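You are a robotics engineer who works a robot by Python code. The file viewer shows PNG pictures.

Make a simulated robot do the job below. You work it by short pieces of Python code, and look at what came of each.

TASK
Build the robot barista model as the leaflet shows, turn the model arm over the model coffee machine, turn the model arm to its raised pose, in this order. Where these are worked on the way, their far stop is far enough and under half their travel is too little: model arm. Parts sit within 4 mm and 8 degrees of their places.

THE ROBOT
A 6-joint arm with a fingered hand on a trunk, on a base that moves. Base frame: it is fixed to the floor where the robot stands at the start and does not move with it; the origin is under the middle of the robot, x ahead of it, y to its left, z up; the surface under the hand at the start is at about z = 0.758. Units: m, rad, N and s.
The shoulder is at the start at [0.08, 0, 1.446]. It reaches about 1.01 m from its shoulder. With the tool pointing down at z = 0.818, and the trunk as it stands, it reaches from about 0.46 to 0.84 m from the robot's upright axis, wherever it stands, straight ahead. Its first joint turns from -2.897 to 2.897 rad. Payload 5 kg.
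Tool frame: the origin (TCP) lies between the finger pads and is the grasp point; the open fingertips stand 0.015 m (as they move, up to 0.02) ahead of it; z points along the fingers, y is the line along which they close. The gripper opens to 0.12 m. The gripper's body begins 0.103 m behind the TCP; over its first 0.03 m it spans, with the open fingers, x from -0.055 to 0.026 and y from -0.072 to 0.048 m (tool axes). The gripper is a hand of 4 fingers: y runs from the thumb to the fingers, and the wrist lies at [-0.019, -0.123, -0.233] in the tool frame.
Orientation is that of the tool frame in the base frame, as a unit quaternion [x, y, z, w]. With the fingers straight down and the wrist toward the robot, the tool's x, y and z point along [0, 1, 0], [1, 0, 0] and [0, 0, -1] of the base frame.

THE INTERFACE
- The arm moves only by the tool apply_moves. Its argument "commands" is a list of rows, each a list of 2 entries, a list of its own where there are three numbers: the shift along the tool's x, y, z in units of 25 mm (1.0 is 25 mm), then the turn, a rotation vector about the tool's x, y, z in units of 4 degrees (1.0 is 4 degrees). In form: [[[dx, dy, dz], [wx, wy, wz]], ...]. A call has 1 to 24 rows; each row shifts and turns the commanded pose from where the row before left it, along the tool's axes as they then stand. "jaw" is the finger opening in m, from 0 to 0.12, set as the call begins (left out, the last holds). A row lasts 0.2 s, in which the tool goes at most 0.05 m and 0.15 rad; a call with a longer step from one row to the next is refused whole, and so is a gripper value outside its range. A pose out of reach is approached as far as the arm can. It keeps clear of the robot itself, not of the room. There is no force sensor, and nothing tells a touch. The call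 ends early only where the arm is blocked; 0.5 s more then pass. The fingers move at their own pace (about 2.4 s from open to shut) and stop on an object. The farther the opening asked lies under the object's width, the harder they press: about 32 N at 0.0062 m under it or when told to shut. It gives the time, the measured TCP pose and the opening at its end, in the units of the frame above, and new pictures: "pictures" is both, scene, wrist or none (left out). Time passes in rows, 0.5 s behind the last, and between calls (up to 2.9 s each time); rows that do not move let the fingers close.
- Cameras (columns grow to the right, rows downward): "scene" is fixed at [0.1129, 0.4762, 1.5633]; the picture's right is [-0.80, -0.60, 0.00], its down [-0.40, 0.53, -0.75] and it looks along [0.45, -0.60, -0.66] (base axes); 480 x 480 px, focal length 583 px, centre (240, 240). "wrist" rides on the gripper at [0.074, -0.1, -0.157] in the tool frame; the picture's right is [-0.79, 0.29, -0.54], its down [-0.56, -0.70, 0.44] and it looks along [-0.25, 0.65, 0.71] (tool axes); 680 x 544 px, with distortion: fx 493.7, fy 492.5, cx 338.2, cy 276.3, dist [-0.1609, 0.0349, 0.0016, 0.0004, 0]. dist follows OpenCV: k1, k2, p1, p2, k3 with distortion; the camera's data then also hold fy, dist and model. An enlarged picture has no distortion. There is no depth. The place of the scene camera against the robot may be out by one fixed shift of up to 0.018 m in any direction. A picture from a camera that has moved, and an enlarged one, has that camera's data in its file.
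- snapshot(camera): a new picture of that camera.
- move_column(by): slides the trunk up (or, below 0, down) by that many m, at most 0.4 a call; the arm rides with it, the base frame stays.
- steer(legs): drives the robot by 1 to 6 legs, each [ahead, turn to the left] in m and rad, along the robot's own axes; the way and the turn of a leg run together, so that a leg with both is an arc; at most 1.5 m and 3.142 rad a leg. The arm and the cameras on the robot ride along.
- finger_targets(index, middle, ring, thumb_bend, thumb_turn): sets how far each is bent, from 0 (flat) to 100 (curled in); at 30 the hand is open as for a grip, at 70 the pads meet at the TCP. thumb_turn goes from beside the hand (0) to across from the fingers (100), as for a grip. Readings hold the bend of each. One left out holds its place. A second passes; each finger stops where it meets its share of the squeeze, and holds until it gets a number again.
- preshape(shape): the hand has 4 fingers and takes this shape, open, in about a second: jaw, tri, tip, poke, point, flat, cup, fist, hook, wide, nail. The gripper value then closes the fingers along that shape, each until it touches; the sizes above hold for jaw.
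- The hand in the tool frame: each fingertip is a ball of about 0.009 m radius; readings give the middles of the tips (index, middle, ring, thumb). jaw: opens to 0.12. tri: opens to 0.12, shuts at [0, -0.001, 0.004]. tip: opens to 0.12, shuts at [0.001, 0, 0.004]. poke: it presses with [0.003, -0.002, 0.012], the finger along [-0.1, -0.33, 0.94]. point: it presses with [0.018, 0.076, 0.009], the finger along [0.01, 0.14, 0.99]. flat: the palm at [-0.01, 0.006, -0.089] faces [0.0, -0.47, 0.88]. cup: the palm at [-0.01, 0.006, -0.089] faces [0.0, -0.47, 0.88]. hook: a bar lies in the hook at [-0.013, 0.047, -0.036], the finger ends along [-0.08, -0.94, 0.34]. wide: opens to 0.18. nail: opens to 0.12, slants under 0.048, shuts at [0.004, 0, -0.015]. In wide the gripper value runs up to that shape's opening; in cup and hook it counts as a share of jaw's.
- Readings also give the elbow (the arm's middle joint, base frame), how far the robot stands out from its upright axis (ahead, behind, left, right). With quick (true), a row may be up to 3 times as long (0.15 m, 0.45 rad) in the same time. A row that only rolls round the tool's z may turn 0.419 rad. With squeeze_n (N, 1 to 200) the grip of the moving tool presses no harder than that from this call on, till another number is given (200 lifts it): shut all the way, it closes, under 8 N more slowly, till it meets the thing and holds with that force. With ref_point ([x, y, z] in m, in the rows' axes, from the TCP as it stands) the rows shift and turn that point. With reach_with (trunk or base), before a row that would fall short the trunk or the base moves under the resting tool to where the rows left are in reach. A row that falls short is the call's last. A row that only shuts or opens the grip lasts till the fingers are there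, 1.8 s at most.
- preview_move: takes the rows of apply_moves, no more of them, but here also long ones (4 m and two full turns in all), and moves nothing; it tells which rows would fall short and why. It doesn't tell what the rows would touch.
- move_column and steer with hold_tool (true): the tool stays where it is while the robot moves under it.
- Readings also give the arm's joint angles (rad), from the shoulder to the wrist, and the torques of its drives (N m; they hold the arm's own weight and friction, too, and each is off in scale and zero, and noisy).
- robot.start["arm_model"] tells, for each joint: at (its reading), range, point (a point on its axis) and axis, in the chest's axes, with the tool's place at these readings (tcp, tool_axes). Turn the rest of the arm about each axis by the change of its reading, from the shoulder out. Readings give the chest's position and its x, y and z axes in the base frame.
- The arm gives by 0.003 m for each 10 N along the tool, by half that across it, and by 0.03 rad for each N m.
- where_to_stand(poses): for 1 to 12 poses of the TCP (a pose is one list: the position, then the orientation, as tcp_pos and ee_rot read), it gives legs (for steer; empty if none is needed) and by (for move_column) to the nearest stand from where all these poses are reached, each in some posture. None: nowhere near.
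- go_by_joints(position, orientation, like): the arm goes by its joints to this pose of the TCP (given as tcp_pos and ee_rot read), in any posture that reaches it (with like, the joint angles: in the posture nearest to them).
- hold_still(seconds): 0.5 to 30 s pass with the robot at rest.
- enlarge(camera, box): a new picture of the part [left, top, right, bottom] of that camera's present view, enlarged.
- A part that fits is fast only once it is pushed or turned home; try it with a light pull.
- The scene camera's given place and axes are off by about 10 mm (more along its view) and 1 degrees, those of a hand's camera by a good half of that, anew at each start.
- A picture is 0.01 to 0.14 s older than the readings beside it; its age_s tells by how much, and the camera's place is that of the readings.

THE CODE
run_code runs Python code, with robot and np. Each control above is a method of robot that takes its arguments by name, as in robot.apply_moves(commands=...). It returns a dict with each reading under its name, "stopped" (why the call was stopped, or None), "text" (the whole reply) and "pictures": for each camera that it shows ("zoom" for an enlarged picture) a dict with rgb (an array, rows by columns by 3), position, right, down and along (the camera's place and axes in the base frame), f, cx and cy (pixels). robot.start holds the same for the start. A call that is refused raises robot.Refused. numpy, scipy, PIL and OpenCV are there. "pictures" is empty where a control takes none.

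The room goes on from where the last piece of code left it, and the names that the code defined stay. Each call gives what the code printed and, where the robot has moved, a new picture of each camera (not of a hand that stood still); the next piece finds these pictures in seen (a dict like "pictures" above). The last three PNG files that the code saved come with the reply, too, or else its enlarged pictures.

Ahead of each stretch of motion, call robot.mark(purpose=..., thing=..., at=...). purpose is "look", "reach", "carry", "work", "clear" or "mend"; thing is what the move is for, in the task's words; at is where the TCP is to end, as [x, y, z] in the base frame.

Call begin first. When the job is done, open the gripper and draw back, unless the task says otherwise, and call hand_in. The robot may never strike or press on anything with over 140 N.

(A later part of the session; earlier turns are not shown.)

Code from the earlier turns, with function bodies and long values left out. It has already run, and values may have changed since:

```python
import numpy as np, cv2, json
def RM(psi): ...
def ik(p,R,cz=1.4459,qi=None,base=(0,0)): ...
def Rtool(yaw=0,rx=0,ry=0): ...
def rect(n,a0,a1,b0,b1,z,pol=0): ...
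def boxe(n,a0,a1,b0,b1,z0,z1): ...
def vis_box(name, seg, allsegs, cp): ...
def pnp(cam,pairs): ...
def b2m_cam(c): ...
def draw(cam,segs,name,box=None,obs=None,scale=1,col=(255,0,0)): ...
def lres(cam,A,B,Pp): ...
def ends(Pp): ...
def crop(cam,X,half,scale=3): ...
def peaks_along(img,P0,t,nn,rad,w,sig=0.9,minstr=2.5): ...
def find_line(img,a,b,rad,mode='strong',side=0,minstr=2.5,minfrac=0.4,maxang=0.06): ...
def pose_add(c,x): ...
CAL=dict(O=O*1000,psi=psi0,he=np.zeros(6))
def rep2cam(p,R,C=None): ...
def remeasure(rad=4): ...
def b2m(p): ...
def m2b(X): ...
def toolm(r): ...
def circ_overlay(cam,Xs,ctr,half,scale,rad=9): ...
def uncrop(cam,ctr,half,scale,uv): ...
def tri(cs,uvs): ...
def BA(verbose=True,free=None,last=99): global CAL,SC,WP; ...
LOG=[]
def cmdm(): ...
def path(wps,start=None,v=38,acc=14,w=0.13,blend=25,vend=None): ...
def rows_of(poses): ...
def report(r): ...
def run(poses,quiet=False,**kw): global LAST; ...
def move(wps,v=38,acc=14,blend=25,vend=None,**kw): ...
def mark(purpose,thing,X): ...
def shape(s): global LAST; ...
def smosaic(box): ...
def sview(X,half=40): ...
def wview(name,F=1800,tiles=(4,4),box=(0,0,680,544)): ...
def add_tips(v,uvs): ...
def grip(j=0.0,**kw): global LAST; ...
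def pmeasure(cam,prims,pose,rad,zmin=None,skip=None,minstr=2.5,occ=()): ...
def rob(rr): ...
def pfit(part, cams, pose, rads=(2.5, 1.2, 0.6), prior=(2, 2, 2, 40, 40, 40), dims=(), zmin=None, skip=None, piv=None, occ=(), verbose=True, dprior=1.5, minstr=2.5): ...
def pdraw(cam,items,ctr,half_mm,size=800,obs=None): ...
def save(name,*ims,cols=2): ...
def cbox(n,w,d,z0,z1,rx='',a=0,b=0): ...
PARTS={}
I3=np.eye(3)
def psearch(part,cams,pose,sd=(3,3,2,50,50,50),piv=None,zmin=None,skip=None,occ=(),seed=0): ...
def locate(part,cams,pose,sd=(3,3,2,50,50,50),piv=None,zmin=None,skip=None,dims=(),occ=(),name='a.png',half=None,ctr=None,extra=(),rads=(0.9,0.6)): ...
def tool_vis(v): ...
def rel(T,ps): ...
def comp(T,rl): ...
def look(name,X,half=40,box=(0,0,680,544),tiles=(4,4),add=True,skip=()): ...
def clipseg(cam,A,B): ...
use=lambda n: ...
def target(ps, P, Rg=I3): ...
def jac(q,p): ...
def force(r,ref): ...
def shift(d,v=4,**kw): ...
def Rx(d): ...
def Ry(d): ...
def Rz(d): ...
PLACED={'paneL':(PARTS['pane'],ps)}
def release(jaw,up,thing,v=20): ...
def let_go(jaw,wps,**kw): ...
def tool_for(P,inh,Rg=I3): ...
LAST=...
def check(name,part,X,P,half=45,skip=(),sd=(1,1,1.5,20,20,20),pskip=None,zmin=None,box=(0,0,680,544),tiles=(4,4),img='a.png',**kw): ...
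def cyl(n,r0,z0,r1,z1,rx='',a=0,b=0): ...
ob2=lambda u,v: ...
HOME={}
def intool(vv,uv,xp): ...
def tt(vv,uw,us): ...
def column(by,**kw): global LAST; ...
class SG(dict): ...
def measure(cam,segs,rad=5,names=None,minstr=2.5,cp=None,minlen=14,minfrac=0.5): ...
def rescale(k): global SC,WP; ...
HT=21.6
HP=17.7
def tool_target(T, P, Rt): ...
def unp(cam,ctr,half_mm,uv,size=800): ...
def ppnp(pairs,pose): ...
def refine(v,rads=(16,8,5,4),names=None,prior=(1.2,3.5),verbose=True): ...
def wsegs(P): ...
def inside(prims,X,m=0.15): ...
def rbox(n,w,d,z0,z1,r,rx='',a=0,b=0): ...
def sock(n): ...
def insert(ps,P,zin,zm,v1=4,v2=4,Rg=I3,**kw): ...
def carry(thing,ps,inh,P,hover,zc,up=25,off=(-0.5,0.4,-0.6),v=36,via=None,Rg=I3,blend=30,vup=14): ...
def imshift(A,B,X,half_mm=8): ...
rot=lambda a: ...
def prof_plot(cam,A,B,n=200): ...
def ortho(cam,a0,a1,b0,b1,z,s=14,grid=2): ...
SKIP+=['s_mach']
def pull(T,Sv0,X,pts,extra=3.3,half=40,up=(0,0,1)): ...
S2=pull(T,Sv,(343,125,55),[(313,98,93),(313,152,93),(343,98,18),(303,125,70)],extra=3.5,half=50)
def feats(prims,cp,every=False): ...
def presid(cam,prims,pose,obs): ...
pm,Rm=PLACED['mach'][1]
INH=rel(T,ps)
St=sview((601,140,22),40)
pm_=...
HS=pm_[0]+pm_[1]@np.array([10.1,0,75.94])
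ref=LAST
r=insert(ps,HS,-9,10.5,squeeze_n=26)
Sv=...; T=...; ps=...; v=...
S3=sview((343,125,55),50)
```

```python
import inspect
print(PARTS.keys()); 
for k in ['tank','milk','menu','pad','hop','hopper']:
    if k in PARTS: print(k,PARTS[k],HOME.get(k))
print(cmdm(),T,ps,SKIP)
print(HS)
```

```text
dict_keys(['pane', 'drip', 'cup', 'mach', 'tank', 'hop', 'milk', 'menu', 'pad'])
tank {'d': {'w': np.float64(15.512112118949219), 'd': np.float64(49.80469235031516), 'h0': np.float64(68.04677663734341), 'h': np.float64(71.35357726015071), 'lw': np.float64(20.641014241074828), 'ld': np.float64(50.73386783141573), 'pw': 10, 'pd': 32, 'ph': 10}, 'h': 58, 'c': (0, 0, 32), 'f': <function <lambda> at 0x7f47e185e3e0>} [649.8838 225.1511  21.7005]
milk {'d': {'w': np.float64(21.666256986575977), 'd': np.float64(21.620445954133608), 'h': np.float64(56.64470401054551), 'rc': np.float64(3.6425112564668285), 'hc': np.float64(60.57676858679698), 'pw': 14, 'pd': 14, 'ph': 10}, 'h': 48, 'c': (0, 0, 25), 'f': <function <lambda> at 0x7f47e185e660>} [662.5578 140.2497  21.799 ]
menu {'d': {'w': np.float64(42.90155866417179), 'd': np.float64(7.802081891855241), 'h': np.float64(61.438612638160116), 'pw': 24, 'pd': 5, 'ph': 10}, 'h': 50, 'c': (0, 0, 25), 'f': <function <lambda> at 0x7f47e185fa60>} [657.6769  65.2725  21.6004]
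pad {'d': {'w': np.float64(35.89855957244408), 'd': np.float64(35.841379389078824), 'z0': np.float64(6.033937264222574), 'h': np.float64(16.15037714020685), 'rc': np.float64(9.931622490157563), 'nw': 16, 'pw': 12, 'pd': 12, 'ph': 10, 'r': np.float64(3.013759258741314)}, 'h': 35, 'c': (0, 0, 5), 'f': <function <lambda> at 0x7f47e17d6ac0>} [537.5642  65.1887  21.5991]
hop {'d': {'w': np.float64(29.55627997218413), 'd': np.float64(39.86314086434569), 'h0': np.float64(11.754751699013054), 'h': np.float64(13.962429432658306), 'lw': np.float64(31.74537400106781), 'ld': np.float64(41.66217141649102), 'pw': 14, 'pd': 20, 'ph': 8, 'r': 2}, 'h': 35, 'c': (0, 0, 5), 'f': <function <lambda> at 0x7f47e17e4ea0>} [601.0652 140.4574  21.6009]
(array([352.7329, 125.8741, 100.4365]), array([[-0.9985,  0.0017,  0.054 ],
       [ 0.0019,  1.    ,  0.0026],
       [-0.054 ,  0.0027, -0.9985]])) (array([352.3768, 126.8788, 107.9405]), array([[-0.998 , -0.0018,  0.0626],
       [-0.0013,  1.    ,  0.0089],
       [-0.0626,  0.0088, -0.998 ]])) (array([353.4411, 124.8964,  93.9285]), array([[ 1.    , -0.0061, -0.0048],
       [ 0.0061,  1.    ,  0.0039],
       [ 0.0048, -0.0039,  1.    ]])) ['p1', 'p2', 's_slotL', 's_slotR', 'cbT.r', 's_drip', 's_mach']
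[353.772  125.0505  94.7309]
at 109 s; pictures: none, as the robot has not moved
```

```python
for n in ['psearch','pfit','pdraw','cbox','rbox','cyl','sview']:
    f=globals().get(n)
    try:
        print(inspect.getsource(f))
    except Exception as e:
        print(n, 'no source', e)
print(type(S3),type(Sv), ref['joint torques'], LAST['joint torques'], force(LAST,ref))
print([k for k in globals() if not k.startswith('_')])
```

```text
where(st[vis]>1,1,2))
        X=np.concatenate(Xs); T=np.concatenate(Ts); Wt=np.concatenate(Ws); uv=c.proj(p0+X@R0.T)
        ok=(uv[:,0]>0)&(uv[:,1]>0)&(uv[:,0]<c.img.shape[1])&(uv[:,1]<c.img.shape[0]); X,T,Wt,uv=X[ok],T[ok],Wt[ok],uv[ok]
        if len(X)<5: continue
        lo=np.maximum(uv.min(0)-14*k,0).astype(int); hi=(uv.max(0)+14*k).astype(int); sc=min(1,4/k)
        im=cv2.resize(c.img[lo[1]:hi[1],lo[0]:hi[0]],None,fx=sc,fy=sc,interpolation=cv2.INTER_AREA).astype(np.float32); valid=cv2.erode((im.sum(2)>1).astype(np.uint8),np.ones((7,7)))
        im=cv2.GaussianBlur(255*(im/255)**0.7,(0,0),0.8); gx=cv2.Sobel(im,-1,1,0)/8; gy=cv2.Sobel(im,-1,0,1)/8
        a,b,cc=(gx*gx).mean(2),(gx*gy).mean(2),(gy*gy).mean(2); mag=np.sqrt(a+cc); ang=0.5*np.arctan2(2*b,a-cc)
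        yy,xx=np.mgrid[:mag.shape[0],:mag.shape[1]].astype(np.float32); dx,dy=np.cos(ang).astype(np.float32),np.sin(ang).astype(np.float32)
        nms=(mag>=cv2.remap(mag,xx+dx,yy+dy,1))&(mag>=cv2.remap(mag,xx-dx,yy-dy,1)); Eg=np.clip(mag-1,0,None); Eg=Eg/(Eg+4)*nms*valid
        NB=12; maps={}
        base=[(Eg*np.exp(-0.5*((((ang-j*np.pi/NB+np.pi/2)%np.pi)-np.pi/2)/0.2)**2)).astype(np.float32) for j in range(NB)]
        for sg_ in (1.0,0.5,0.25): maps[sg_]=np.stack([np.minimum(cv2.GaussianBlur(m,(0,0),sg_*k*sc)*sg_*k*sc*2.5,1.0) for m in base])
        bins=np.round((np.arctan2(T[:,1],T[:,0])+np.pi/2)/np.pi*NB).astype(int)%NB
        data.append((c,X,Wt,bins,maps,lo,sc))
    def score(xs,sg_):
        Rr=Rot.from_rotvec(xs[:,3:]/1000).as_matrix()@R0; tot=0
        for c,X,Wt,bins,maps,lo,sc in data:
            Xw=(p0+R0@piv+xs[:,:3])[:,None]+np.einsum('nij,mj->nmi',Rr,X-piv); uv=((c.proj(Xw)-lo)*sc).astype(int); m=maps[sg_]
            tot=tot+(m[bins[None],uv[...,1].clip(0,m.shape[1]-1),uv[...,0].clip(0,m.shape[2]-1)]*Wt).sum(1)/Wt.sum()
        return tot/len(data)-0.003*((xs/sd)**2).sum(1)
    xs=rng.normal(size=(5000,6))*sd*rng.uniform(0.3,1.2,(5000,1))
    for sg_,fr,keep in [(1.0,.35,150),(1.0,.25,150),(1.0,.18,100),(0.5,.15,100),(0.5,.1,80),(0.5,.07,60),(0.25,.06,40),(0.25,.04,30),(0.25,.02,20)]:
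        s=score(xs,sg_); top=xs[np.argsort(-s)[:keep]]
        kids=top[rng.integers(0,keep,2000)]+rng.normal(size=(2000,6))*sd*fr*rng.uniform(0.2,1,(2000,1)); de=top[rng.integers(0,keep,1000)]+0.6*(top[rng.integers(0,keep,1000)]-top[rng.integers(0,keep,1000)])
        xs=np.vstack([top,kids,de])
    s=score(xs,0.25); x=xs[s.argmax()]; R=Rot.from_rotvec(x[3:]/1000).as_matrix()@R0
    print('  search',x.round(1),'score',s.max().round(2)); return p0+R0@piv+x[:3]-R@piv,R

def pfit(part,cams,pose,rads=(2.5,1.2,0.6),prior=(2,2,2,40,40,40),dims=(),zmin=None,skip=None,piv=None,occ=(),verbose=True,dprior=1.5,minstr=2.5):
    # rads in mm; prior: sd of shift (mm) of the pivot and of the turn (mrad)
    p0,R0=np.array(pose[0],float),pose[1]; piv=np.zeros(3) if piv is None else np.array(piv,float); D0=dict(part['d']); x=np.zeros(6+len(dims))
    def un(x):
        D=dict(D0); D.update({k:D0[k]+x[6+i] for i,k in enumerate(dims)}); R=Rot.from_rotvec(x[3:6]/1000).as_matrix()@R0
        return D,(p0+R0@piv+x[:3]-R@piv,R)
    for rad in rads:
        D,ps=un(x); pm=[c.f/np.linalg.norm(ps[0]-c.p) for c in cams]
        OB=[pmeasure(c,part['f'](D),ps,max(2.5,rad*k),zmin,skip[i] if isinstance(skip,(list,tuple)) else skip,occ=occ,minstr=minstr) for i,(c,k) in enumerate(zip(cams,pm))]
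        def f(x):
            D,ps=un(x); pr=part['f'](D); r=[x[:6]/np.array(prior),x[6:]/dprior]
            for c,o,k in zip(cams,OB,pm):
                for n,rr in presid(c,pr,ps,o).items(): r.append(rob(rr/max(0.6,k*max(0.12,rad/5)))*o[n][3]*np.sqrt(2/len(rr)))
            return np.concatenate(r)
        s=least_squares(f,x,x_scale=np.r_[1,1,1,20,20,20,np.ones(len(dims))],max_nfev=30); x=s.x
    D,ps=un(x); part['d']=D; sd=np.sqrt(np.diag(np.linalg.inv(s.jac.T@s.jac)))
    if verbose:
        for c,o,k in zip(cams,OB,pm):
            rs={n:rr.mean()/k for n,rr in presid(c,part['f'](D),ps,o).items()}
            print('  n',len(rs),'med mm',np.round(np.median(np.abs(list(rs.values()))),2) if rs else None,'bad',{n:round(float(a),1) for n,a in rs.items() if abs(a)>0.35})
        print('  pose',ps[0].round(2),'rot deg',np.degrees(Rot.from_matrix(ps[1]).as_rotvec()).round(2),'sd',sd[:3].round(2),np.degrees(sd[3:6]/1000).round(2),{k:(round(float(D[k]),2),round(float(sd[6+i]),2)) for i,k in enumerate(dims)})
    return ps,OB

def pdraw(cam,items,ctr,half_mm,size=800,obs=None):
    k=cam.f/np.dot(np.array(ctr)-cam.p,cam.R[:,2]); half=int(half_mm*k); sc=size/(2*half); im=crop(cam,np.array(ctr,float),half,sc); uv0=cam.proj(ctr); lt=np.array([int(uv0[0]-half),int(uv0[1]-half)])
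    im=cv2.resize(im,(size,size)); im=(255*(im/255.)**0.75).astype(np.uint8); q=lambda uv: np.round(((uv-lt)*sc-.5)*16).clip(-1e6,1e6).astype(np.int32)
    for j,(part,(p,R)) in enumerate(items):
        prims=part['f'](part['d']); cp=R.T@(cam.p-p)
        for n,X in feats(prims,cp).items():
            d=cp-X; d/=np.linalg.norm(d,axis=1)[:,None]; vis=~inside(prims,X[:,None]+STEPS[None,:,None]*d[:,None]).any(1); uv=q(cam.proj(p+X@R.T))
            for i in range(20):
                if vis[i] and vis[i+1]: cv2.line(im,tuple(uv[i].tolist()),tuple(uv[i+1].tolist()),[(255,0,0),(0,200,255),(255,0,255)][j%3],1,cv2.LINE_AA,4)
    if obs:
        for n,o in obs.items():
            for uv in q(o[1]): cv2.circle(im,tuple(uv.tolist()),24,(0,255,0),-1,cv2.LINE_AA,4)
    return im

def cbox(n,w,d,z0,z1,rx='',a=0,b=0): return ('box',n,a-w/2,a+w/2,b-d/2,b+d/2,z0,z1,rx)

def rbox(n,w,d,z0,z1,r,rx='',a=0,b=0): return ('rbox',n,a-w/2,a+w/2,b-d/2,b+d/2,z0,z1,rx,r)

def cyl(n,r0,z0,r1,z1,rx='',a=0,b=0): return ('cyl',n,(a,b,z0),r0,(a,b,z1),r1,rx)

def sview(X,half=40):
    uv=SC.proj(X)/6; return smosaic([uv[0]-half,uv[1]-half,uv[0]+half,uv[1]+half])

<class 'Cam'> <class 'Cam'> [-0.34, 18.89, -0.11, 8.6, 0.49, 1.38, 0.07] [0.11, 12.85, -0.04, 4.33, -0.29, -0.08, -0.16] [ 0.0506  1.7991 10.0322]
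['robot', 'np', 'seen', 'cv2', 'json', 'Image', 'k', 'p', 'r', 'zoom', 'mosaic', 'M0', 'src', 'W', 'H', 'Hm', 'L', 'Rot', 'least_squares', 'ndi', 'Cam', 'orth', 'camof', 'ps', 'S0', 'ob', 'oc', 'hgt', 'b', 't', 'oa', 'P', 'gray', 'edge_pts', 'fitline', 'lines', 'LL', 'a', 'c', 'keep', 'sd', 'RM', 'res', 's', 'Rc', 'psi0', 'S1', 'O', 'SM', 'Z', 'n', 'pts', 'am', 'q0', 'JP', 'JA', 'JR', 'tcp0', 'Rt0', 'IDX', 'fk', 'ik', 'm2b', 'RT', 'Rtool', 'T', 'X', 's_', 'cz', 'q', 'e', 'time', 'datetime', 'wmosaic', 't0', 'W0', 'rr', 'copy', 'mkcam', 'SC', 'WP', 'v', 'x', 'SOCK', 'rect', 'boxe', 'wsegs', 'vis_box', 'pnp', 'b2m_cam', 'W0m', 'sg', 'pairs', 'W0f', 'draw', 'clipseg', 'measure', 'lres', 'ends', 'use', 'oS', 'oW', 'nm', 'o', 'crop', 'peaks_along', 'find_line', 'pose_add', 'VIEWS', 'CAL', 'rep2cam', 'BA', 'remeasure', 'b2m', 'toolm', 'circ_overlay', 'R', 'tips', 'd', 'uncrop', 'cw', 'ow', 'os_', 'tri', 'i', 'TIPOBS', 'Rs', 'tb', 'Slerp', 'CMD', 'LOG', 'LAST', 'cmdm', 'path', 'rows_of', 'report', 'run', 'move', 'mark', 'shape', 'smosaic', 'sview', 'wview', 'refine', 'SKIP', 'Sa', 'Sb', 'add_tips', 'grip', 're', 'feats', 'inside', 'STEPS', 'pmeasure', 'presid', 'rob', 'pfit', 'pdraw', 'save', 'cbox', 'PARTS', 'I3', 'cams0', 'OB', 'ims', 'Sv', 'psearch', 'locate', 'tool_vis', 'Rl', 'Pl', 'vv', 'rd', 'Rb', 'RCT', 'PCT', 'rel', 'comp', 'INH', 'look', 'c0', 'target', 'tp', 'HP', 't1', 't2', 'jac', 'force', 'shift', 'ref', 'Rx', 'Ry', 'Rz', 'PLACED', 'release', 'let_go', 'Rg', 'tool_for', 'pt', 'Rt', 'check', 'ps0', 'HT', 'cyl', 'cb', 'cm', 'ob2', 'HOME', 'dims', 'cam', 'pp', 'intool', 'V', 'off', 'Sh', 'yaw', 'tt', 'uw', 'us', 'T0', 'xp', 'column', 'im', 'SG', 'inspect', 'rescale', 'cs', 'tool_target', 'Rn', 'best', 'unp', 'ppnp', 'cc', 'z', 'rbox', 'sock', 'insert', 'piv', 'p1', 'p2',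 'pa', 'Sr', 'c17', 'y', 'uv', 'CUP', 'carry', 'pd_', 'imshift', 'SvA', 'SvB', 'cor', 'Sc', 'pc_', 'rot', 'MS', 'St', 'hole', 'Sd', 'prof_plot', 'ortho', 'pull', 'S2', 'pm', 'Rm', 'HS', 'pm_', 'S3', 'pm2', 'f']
at 109 s; pictures: none, as the robot has not moved
```

```python
mark('work','bean hopper',cmdm()[0]+[0,0,-3.5])
r=shift([0,0,-3.5],v=4); print(force(r,ref).round(1))
v,Sv,T=look('hop3',HS,40,add=False)
ps=locate(PARTS['hop'],[Sv,v['cam']],ps,sd=(0.7,0.7,0.7,10,10,10),name='a.png')
ptsH=[(353.4+15,124.9-20,107),(353.4-15,124.9-20,107),(353.4+15,124.9+20,107)]
ptsM=[(375,98,93),(313,98,93),(375,152,93),(375,98,40)]
print(imshift(S3,Sv,ptsH+ptsM))
SvP=Sv
```

```text
t=109.8 stop=None tcp=[354.2 126.9 108. ] err=[ 1.4  1.  11. ] rerr=[12. -8.  3.] open=34.0 chest=1.3015 q=[0.867, 0.312, 0.0, 1.834, 0.319, -1.559, -0.541]
   tips [[11.0, 25.3, 5.4], [-11.2, 26.0, 5.5], [-33.6, -5.1, -77.1], [-0.3, -28.8, 2.6]] tq [0.95, 10.67, -0.64, 2.21, -0.74, -0.67, -0.26]
[-0.4  2.5 14.6]
hop3 n 29 med 0.44 bad {'s_milk.r': 2.2, 's_milk.b': 1.6} dp [-0.55  0.11  0.01] dr [-1.9 -1.1 -2.4] sd [0.07 0.08 0.06 0.25 0.15 0.19]
  tool vis [352.54 127.06 106.82] vs cmd [-0.19  1.18  9.89] [ 7.9 -9.   4.1]
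  search [ 0.2  0.  -0.2 -7.4 -1.5 -5.1] score 0.32
  n 5 med mm 0.16 bad {'bodyB.l': 0.5}
  n 5 med mm 0.03 bad {}
  pose [353.55 124.99  93.83] rot deg [-0.51 -0.34  0.12] sd [0.17 0.22 0.23] [0.46 0.28 0.33] {}
[([-0.14, 0.87], 0.983), ([-0.0, 0.31], 0.976), ([-0.11, -0.04], 0.991), ([-0.16, 0.88], 0.997), ([0.01, -0.02], 0.993), ([-0.15, -0.04], 0.992), ([0.02, 0.04], 0.999)]
at 110 s; pictures: scene, wrist, a.png
```

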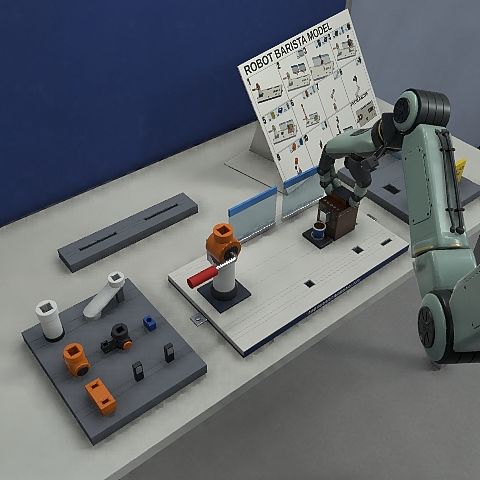

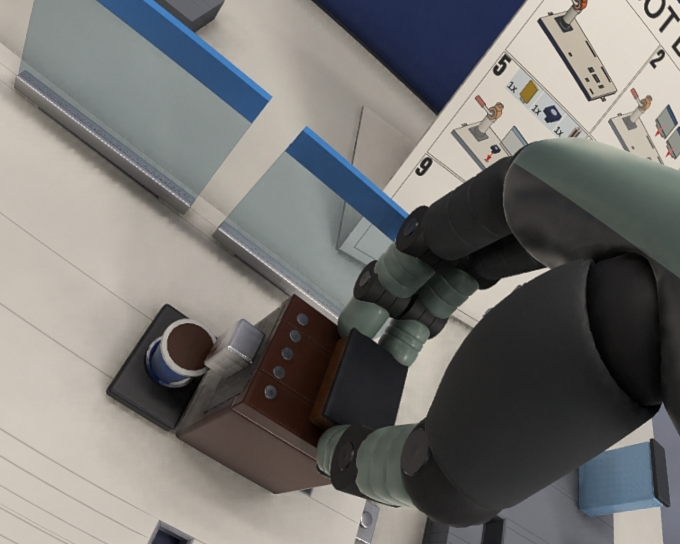

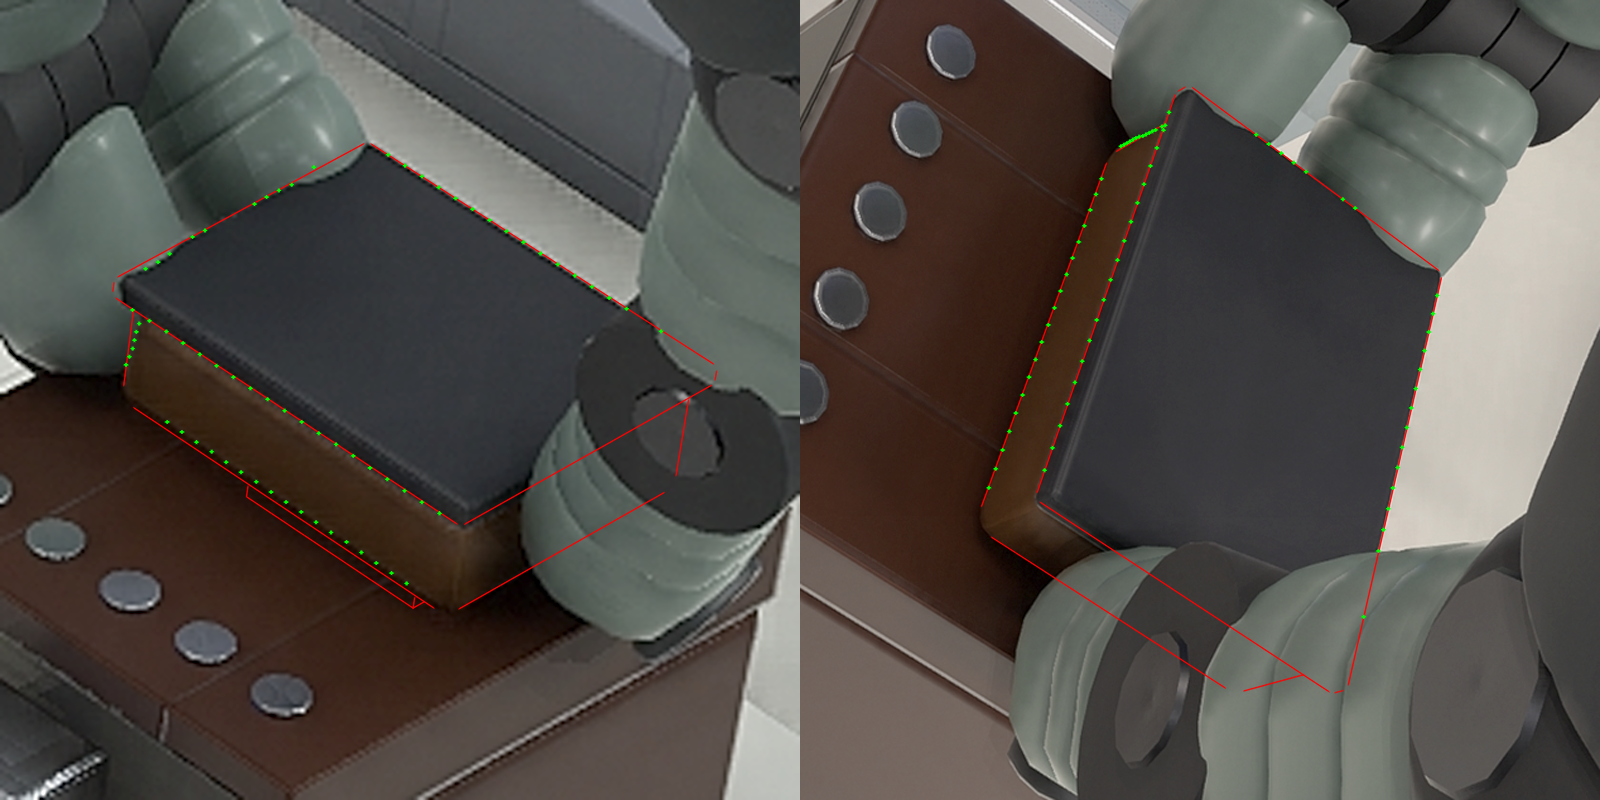

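```python
mark('work','bean hopper',cmdm()[0]+[0,0,14])
ptsH=[(353.4-15,124.9-8,105),(353.4-15,124.9+12,105),(353.4+15,124.9+10,107)]
ptsM=[(320,108,93),(320,140,93),(313,98,93),(375,98,40),(313,98,25)]
S2=pull(T,SvP,HS,ptsH+ptsM,extra=4.2)
v,Sv,T2=look('hop4',HS,40,add=False)
ps2=locate(PARTS['hop'],[Sv,v['cam']],ps,sd=(0.7,0.7,1.5,10,10,10),name='a.png')
```

```text
t=110.8 stop=None tcp=[353.3 125.8 110.2] err=[ 0.6 -0.1 -0.9] rerr=[ 2. -2.  1.] open=33.0 chest=1.3005 q=[0.867, 0.319, 0.0, 1.843, 0.318, -1.583, -0.534]
   tips [[11.4, 26.3, 4.8], [-11.2, 26.0, 5.5], [-33.6, -5.1, -77.1], [-0.3, -28.8, 2.6]] tq [1.03, 19.94, -0.14, 10.18, 0.49, 0.87, 0.03]
  force [ 0.7  4.6 -5. ]
  image shift mm [([-0.05, -0.13], 0.982), ([0.26, -0.01], 0.976), ([-0.09, -0.16], 0.999), ([-0.2, -0.18], 0.994), ([-0.28, -0.22], 0.977), ([-0.16, -0.23], 0.99), ([-0.18, -0.02], 0.996), ([-0.19, -0.01], 1.0)]
hop4 n 30 med 0.45 bad {'s_tank.b': 3.0, 's_milk.r': 2.3} dp [ 0.42  0.61 -1.49] dr [ 2.1 -3.1  0.6] sd [0.07 0.07 0.06 0.26 0.15 0.19]
  tool vis [352.27 126.82 109.01] vs cmd [-0.46  0.95 -2.02] [ 0.2 -5.9  3.3]
  search [-0.1 -0.   0.2  1.1  1.3  3.2] score 0.31
  n 5 med mm 0.08 bad {'bodyB.l': 0.5}
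  n 6 med mm 0.04 bad {}
  pose [353.5  125.18  94.02] rot deg [-0.4  -0.32  0.29] sd [0.16 0.17 0.23] [0.36 0.27 0.25] {}
at 111 s; pictures: scene, wrist, a.png
```

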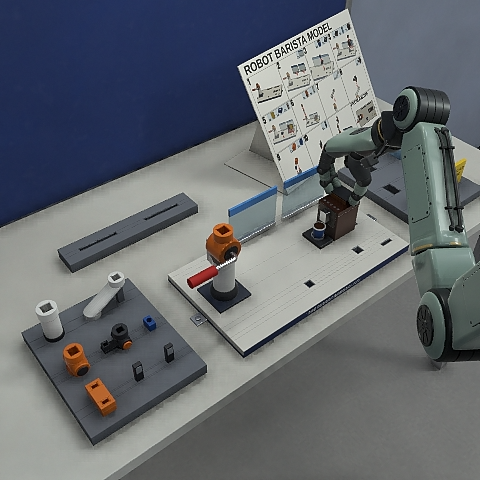

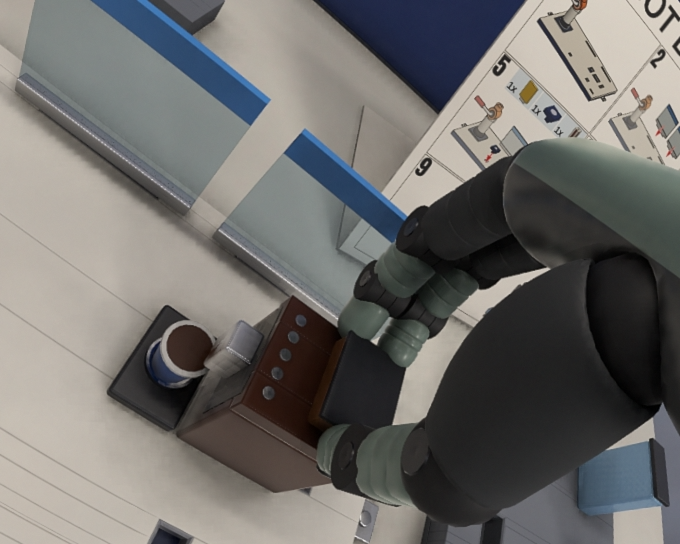

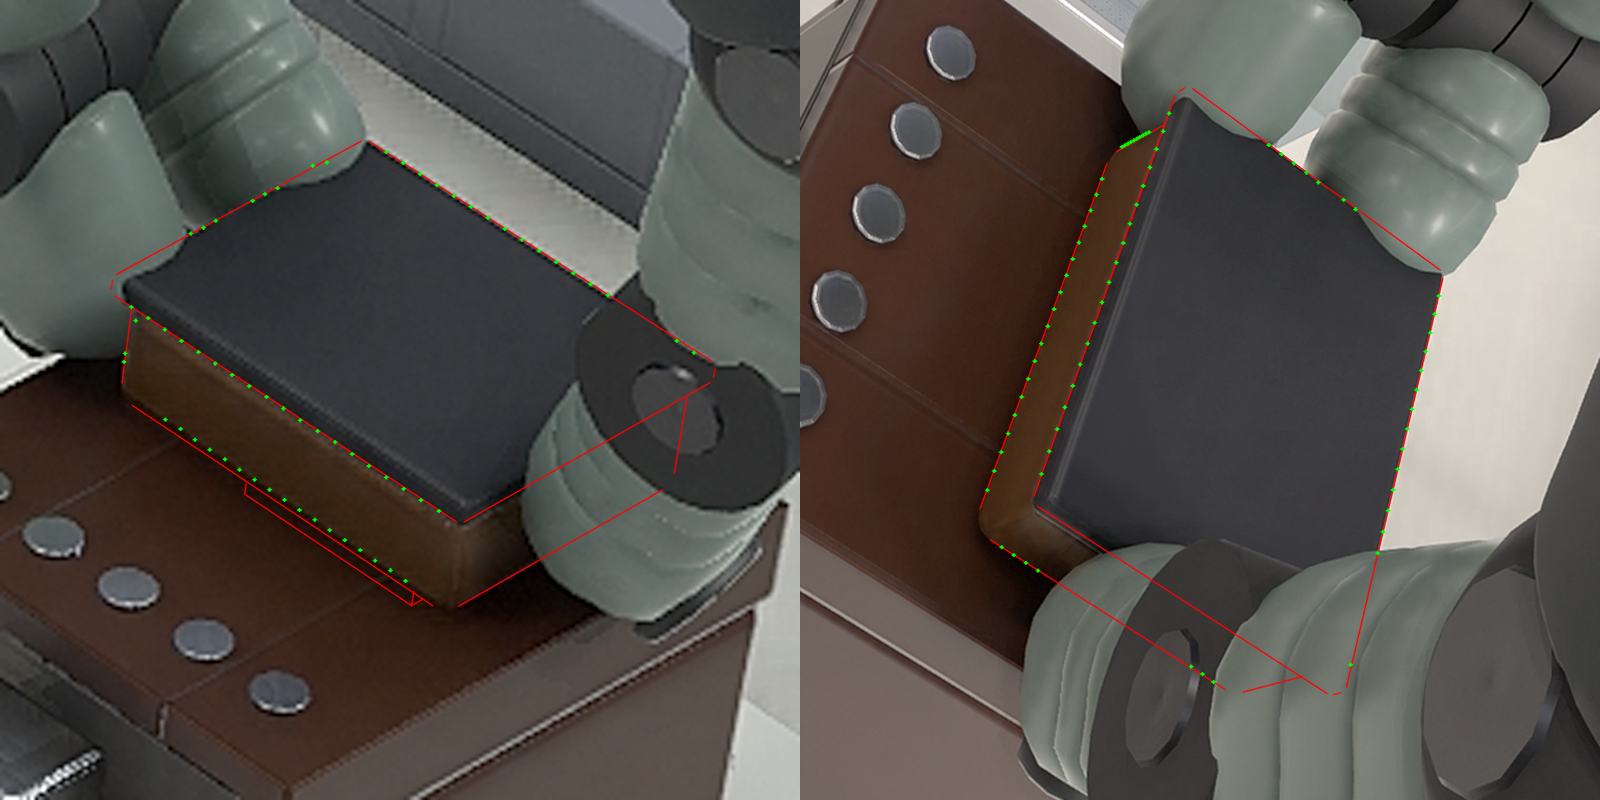

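```python
PLACED['hop']=ps2
q=np.array(LAST['joint angles']); cz=LAST['chest position'][2]
for ln in (-10,-15,-20):
  for yaw in (0,-0.01):
    R=Ry(ln)@Rtool(yaw,-1)
    out=[]
    for X in [(648.5,226,86),(648.5,226,125),(385.5,126,75),(385.5,126,125),(661,141,75),(334,54,62),(656,66,75),(396,34,62)]:
        qq,e=ik(m2b(X),RM(CAL['psi'])@R,cz,q); out.append((round(e*1000,1),round(qq[3],2),round(qq[5],2)))
    print(ln,out); break
for r_ in LOG[-60::6]: print(r_[2]['clock'],r_[2]['opening'],(np.array(r_[2]['fingertips'])*1000).round(1).tolist())
```

```text
-10 [(np.float64(8.4), np.float64(0.21), np.float64(-0.83)), (np.float64(0.0), np.float64(0.33), np.float64(-0.95)), (np.float64(0.0), np.float64(1.78), np.float64(-1.42)), (np.float64(0.0), np.float64(1.86), np.float64(-1.55)), (np.float64(0.0), np.float64(0.75), np.float64(-1.13)), (np.float64(0.0), np.float64(2.02), np.float64(-1.46)), (np.float64(0.0), np.float64(1.08), np.float64(-1.31)), (np.float64(0.0), np.float64(1.95), np.float64(-1.48))]
-15 [(np.float64(0.0), np.float64(0.39), np.float64(-0.85)), (np.float64(0.0), np.float64(0.61), np.float64(-1.01)), (np.float64(0.0), np.float64(1.81), np.float64(-1.38)), (np.float64(0.0), np.float64(1.89), np.float64(-1.52)), (np.float64(0.0), np.float64(0.88), np.float64(-1.11)), (np.float64(0.0), np.float64(2.05), np.float64(-1.4)), (np.float64(0.0), np.float64(1.17), np.float64(-1.27)), (np.float64(0.0), np.float64(1.99), np.float64(-1.43))]
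-20 [(np.float64(0.0), np.float64(0.61), np.float64(-0.89)), (np.float64(0.0), np.float64(0.75), np.float64(-1.01)), (np.float64(0.0), np.float64(1.84), np.float64(-1.33)), (np.float64(0.0), np.float64(1.92), np.float64(-1.47)), (np.float64(0.0), np.float64(0.98), np.float64(-1.08)), (np.float64(0.0), np.float64(2.07), np.float64(-1.35)), (np.float64(0.0), np.float64(1.24), np.float64(-1.23)), (np.float64(0.0), np.float64(2.02), np.float64(-1.36))]
4.8 0.0397 [[11.3, 28.9, 5.0], [-12.6, 29.2, 4.7], [-33.2, -9.1, -64.7], [-0.1, -29.9, 2.7]]
13.8 0.0001 [[11.6, 6.9, 4.6], [-9.8, 6.3, 3.9], [-33.0, -4.4, -77.8], [2.7, -9.7, 2.7]]
26.2 0.0011 [[8.4, 7.5, 5.2], [-15.8, 5.4, 3.4], [-32.3, -5.4, -77.4], [-0.3, -11.3, 1.4]]
38.5 0.0302 [[11.1, 24.3, 5.2], [-10.1, 24.6, 6.0], [-33.1, -8.3, -64.8], [-0.6, -25.7, 2.2]]
47.2 0.017 [[11.0, 15.3, 4.2], [-11.1, 15.9, 3.0], [-32.6, -5.2, -77.8], [1.0, -18.7, 3.2]]
71.9 0.0447 [[10.5, 31.2, 4.9], [-11.9, 31.8, 5.0], [-33.6, -8.5, -64.8], [-0.4, -32.0, 3.3]]
80.7 0.0132 [[10.0, 13.6, 4.9], [-12.2, 16.6, 4.0], [-33.1, -4.7, -77.8], [0.2, -16.6, 2.2]]
90.0 0.0694 [[10.7, 44.5, 4.9], [-10.7, 44.7, 3.6], [-33.6, -9.2, -65.8], [0.0, -45.9, 2.8]]
102.5 0.0644 [[11.1, 41.5, 4.5], [-11.5, 41.1, 4.9], [-33.4, -9.1, -66.4], [-0.8, -42.1, 3.6]]
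110.8 0.033 [[11.4, 26.3, 4.8], [-11.2, 26.0, 5.5], [-33.6, -5.1, -77.1], [-0.3, -28.8, 2.6]]
at 111 s; pictures: none, as the robot has not moved
```

```python
p,R=cmdm()
RTK=Ry(-18)@Rtool(0,-1)
up1=np.array([392,138,178.])
mark('clear','bean hopper',up1)
R1=Ry(-7)@Rtool(0,-1)
run([(p+[0,0,-2],R),(p+[0,0,-2],R)]+path([(p+[0,0,42],R,22),(up1,R1)],start=(p+[0,0,-2],R),blend=22),jaw=0.06)
pre=np.array([649.9-0.5,225.15+1.2,86+32])
mark('reach','water tank',pre-[0,0,32])
shape('tip')
move([((pre[0]-25,pre[1]-8,160),RTK),(pre,RTK,18)],blend=30,jaw=0.076)
SKIP+=[]
ps,T,v,Sv=check('tank0',PARTS['tank'],HOME['tank']+[0,0,35],(HOME['tank'],I3),sd=(1.5,1.5,1,10,10,10),zmin=HT+0.5)
print(T)
```

```text
t=112.5 stop=None tcp=[392.6 139.  179.8] err=[0.6 1.  1.8] rerr=[ 2.  6. -2.] open=60.0 chest=1.3033 q=[0.899, 0.452, 0.0, 1.855, 0.305, -1.689, -0.553]
   tips [[10.4, 38.8, 5.0], [-11.7, 39.0, 5.5], [-33.6, -8.0, -65.4], [0.1, -40.0, 1.9]] tq [0.23, 20.8, -0.59, 8.71, 0.33, 1.49, 0.05]
t=113.4 stop=None tcp=[392.5 138.9 179.7] err=[0.5 0.9 1.7] rerr=[ 2.  6. -2.] open=110.7 chest=1.3033 q=[0.899, 0.45, 0.0, 1.857, 0.304, -1.688, -0.553]
   tips [[0.9, 64.8, 4.6], [-11.4, -4.1, -53.3], [-33.6, -7.7, -64.7], [-0.3, -68.9, 2.3]] tq [0.14, 21.1, -0.22, 8.56, 0.35, 1.28, 0.0]
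t=116.7 stop=None tcp=[650.3 226.6 120. ] err=[0.9 0.2 2. ] rerr=[3. 0. 4.] open=76.4 chest=1.3033 q=[1.068, 0.967, 0.0, 0.67, 0.347, -0.991, -1.019]
   tips [[-0.2, 46.9, 5.1], [-11.2, -3.6, -54.5], [-33.6, -7.7, -64.7], [0.1, -48.0, 3.9]] tq [-0.14, 31.96, -0.67, 9.93, 0.56, 1.21, 0.13]
tank0 n 7 med 0.03 bad {} dp [-0.43 -0.45  0.73] dr [-1.2  0.4  1.1] sd [0.66 0.65 0.3  2.44 2.06 1.39]
  tool vis [649.47 226.15 119.57] vs cmd [ 0.07 -0.2   1.57] [-0.8  1.6  4. ]
  search [ -1.3  -0.8   0.1 -10.1  12.   -4.1] score 0.49
  n 11 med mm 0.08 bad {'bodyB.f': -0.6, 'lidT.f': -0.4, 'lidT.l': -0.4}
  n 12 med mm 0.11 bad {}
  pose [648.48 224.33  21.86] rot deg [-0.62  0.84 -0.34] sd [0.14 0.16 0.16] [0.1  0.08 0.16] {}
(array([649.4661, 226.1508, 119.5667]), array([[-0.9515, -0.0093,  0.3074],
       [-0.004 ,  0.9998,  0.0179],
       [-0.3075,  0.0158, -0.9514]]))
at 117 s; pictures: scene, wrist, a.png
```

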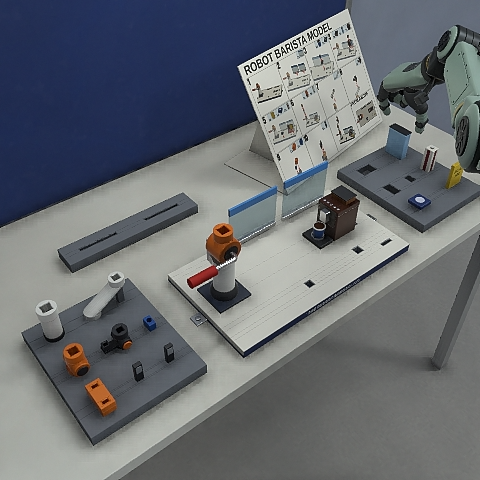

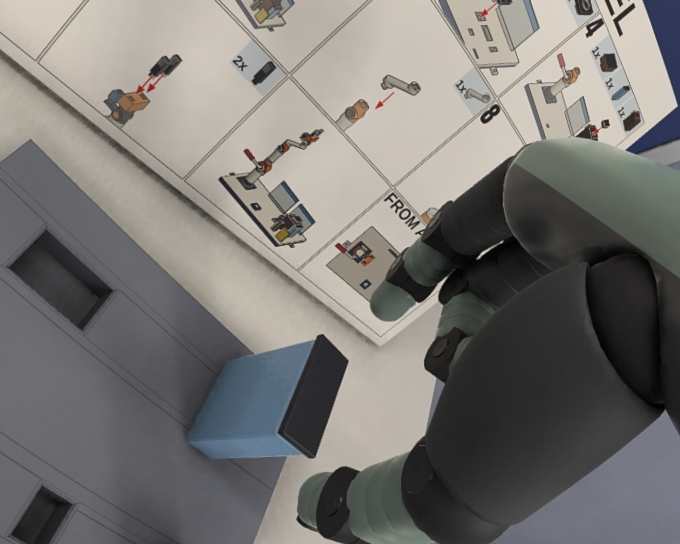

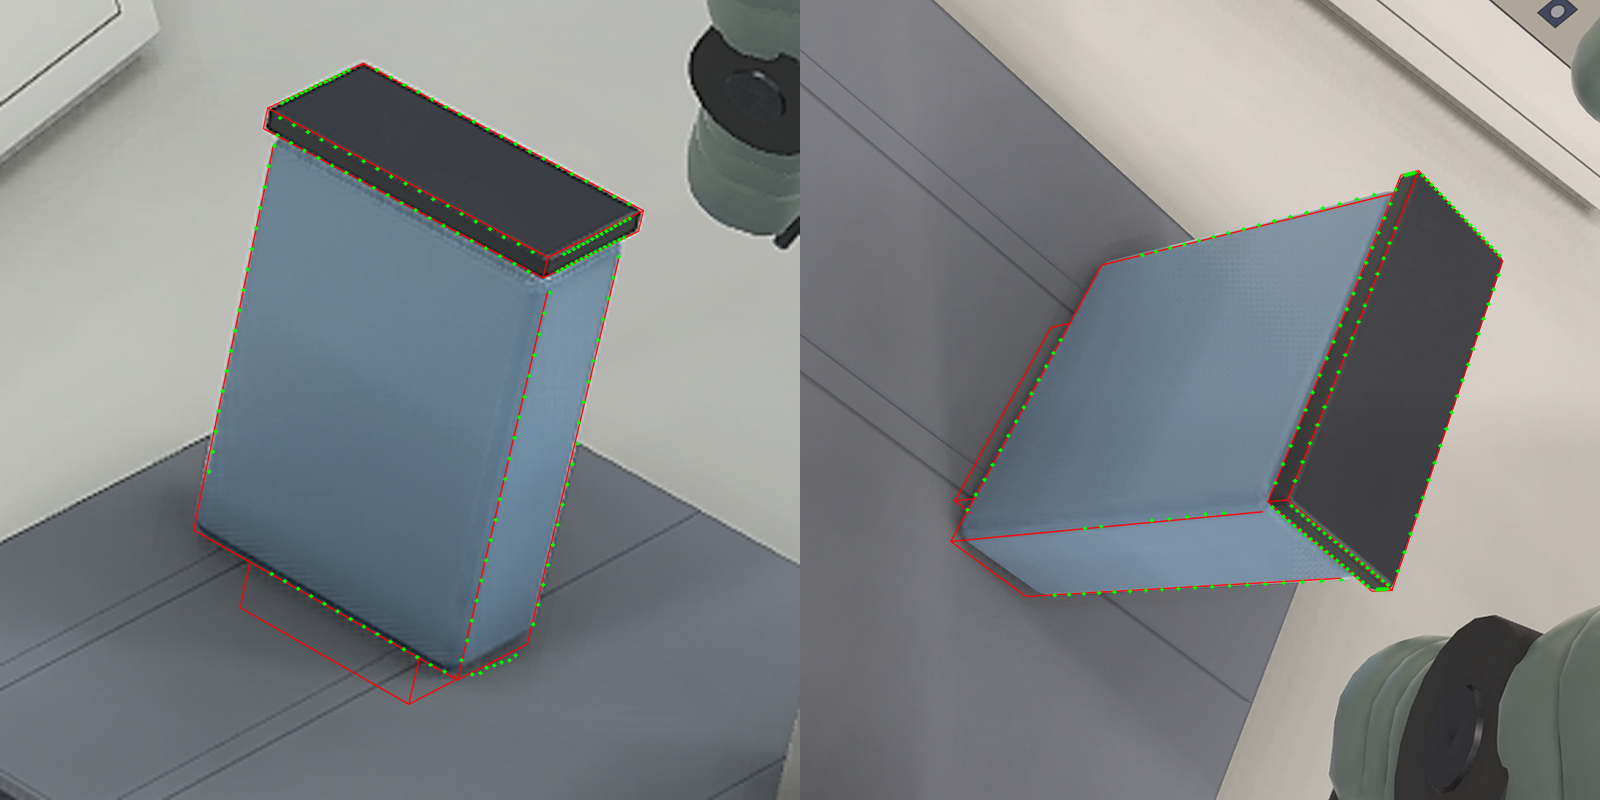

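```python
Sm=sview(HS,40)
print('machine/hopper shift vs pressed',imshift(SvP,Sm,[(320,108,93),(320,135,93),(313,98,80),(375,98,40),(313,98,25)]))
PARTS['tank']['f']=lambda D:[rbox('body',D['w'],D['d'],0,D['h0'],D['r'],rx='bodyB|bodyT'),cbox('lid',D['lw'],D['ld'],D['h0'],D['h']),cbox('peg',D['pw'],D['pd'],-D['ph'],0)]
PARTS['tank']['d'].update(w=19,d=50,r=3)
ps=locate(PARTS['tank'],[Sv,v['cam']],(np.array([649.4,224.9,21.7]),I3),sd=(1,1,0.2,3,3,5),zmin=HT+0.5,dims=('w','d','h0','h','lw','ld'),rads=(1.5,0.9,0.6))
```

```text
machine/hopper shift vs pressed [([-0.0, -0.2], 0.875), ([-0.06, -0.26], 0.879), ([-0.16, -0.23], 0.995), ([-0.17, -0.02], 0.999), ([-0.16, -0.01], 0.999)]
  search [ 0.3  0.2 -0.1 -2.   0.4 -0.8] score 0.61
  n 6 med mm 0.13 bad {}
  n 8 med mm 0.02 bad {}
  pose [649.86 225.24  21.57] rot deg [-0.08 -0.02 -0.01] sd [0.28 0.24 0.2 ] [0.15 0.16 0.17] {'w': (19.0, 1.5), 'd': (50.0, 1.5), 'h0': (68.01, 0.31), 'h': (71.26, 0.31), 'lw': (20.44, 0.12), 'ld': (50.67, 0.16)}
at 117 s; pictures: a.png
```

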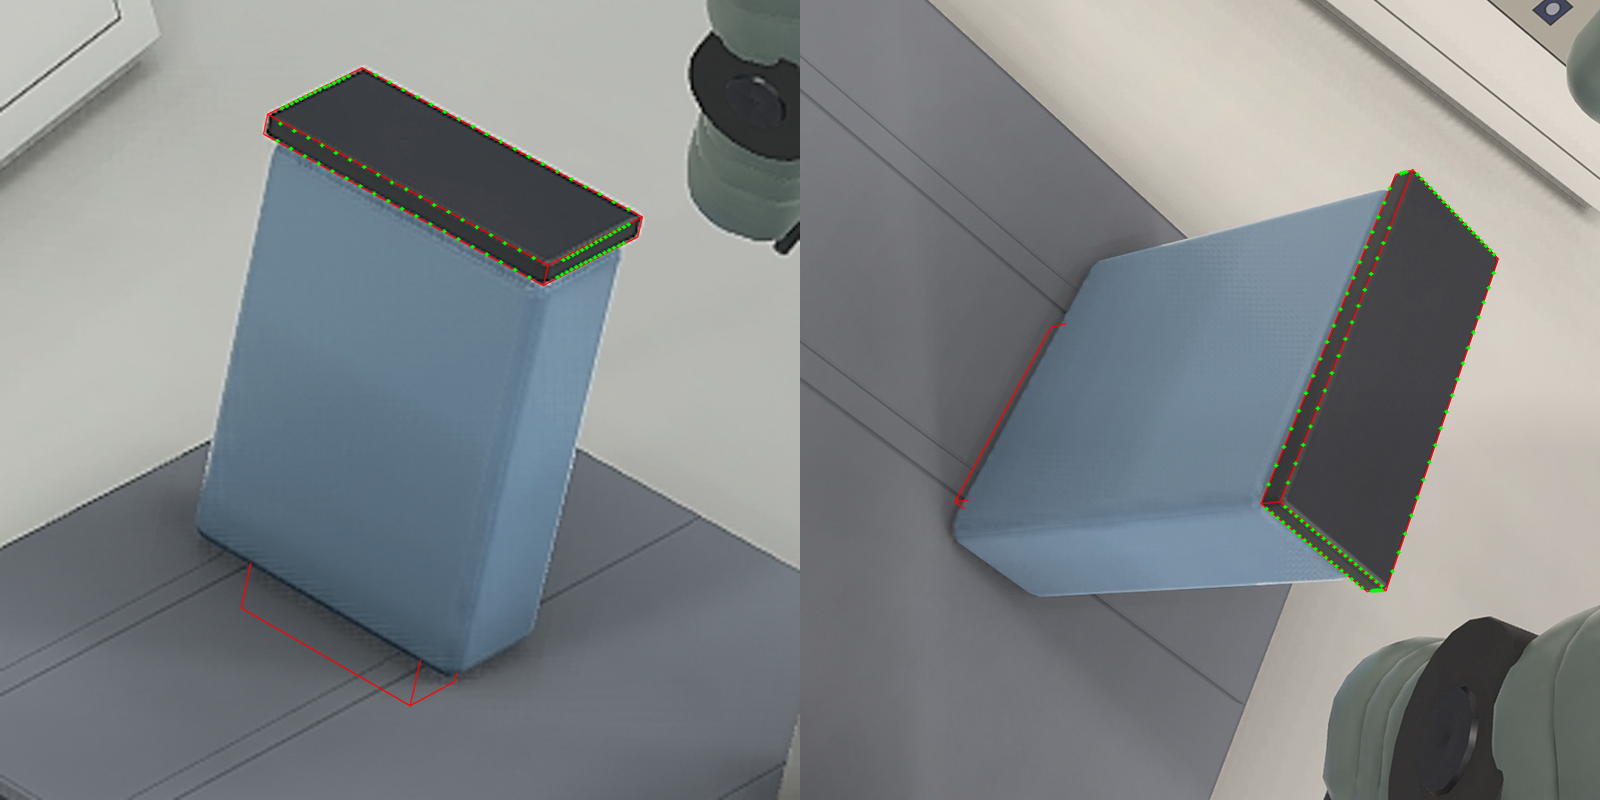

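```python
PARTS['tank']['f']=lambda D:[rbox('body',D['w'],D['d'],0,D['h0'],D['r']),cbox('lid',D['lw'],D['ld'],D['h0'],D['h']),cbox('peg',D['pw'],D['pd'],-D['ph'],0)]
ps=locate(PARTS['tank'],[Sv,v['cam']],(np.array([649.86,225.2,21.6]),I3),sd=(0.5,0.5,0.2,3,3,5),zmin=HT+0.5,dims=('w','d','r','h','lw','ld'),rads=(1.5,0.9,0.6))
```

```text
search [-0.3 -0.1  0.1 -1.6  1.2  1.7] score 0.55
  n 10 med mm 0.12 bad {'bodyB.l': 0.5}
  n 13 med mm 0.04 bad {'lidV.fl': -0.6}
  pose [649.61 224.92  21.79] rot deg [-0.19  0.01 -0.04] sd [0.15 0.12 0.15] [0.1  0.11 0.15] {'w': (20.3, 0.54), 'd': (50.03, 0.44), 'r': (3.5, 0.78), 'h': (71.28, 0.1), 'lw': (20.4, 0.12), 'ld': (50.6, 0.15)}
at 117 s; pictures: a.png
```

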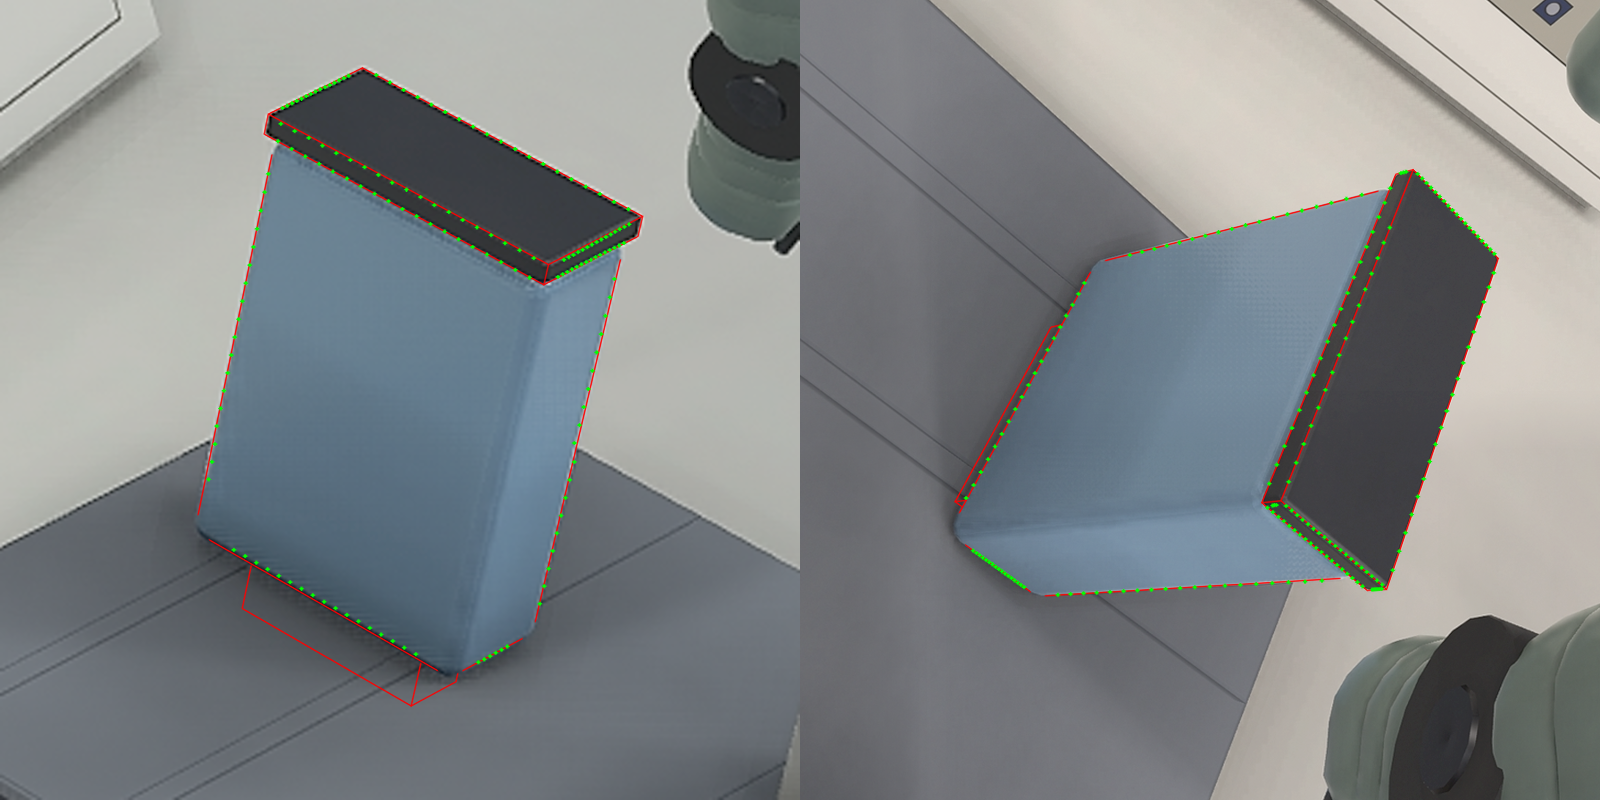

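```python
HOME['tank']=ps[0].copy()
G=np.array([ps[0][0],ps[0][1],81.0])-RTK@np.array([0,-0.6,4.3])
pt,Rt=tool_target(T,G,RTK); mark('reach','water tank',pt)
move([(pt,Rt)],v=16,jaw=0.064)
r=grip(0.0,squeeze_n=16)
ps,T,v,Sv=check('tank1',PARTS['tank'],HOME['tank']+[0,0,35],ps,sd=(1,1,0.5,10,10,10),zmin=HT+0.5)
INH=rel(T,ps); print(INH[0].round(1), (ps[1].T@(T[0]+T[1]@np.array([0,-0.6,4.3])-ps[0])).round(1))
```

```text
t=117.7 stop=None tcp=[647.8 224.7  85.3] err=[-0.4 -1.   1.7] rerr=[ 1.  4. -3.] open=60.4 chest=1.3033 q=[1.068, 0.974, 0.0, 0.553, 0.37, -0.885, -1.058]
   tips [[0.0, 39.4, 4.5], [-12.0, -3.5, -56.5], [-33.6, -7.7, -64.7], [0.3, -40.3, 3.8]] tq [0.41, 31.06, -0.68, 10.3, 0.61, 1.09, 0.07]
t=119.2 stop=None tcp=[647.8 224.6  85. ] err=[-0.5 -1.1  1.4] rerr=[ 1.  4. -3.] open=44.4 chest=1.3033 q=[1.068, 0.972, 0.0, 0.555, 0.37, -0.885, -1.058]
   tips [[0.1, 30.2, 5.5], [-11.9, -5.3, -61.5], [-32.9, -8.4, -71.4], [-0.2, -32.8, 3.4]] tq [-0.02, 31.61, -0.48, 10.24, 0.5, 1.14, 0.13]
tank1 n 7 med 0.01 bad {} dp [-1.11 -0.33  0.08] dr [0.  1.  0.1] sd [0.49 0.59 0.3  2.48 1.69 1.31]
  tool vis [647.84 224.47  84.24] vs cmd [-0.37 -1.17  0.71] [ 0.5  2.3 -0. ]
  search [-0.1 -0.5  0.4 14.5 -4.6  0.9] score 0.43
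  n 9 med mm 0.14 bad {'bodyB.l': 0.4}
  n 10 med mm 0.03 bad {}
  pose [649.48 224.46  22.41] rot deg [ 0.86 -0.39  0.15] sd [0.13 0.1  0.14] [0.07 0.09 0.16] {}
[17.5 -1.1 59.3] [ 0.1  0.3 57.7]
at 119 s; pictures: scene, wrist, a.png
```

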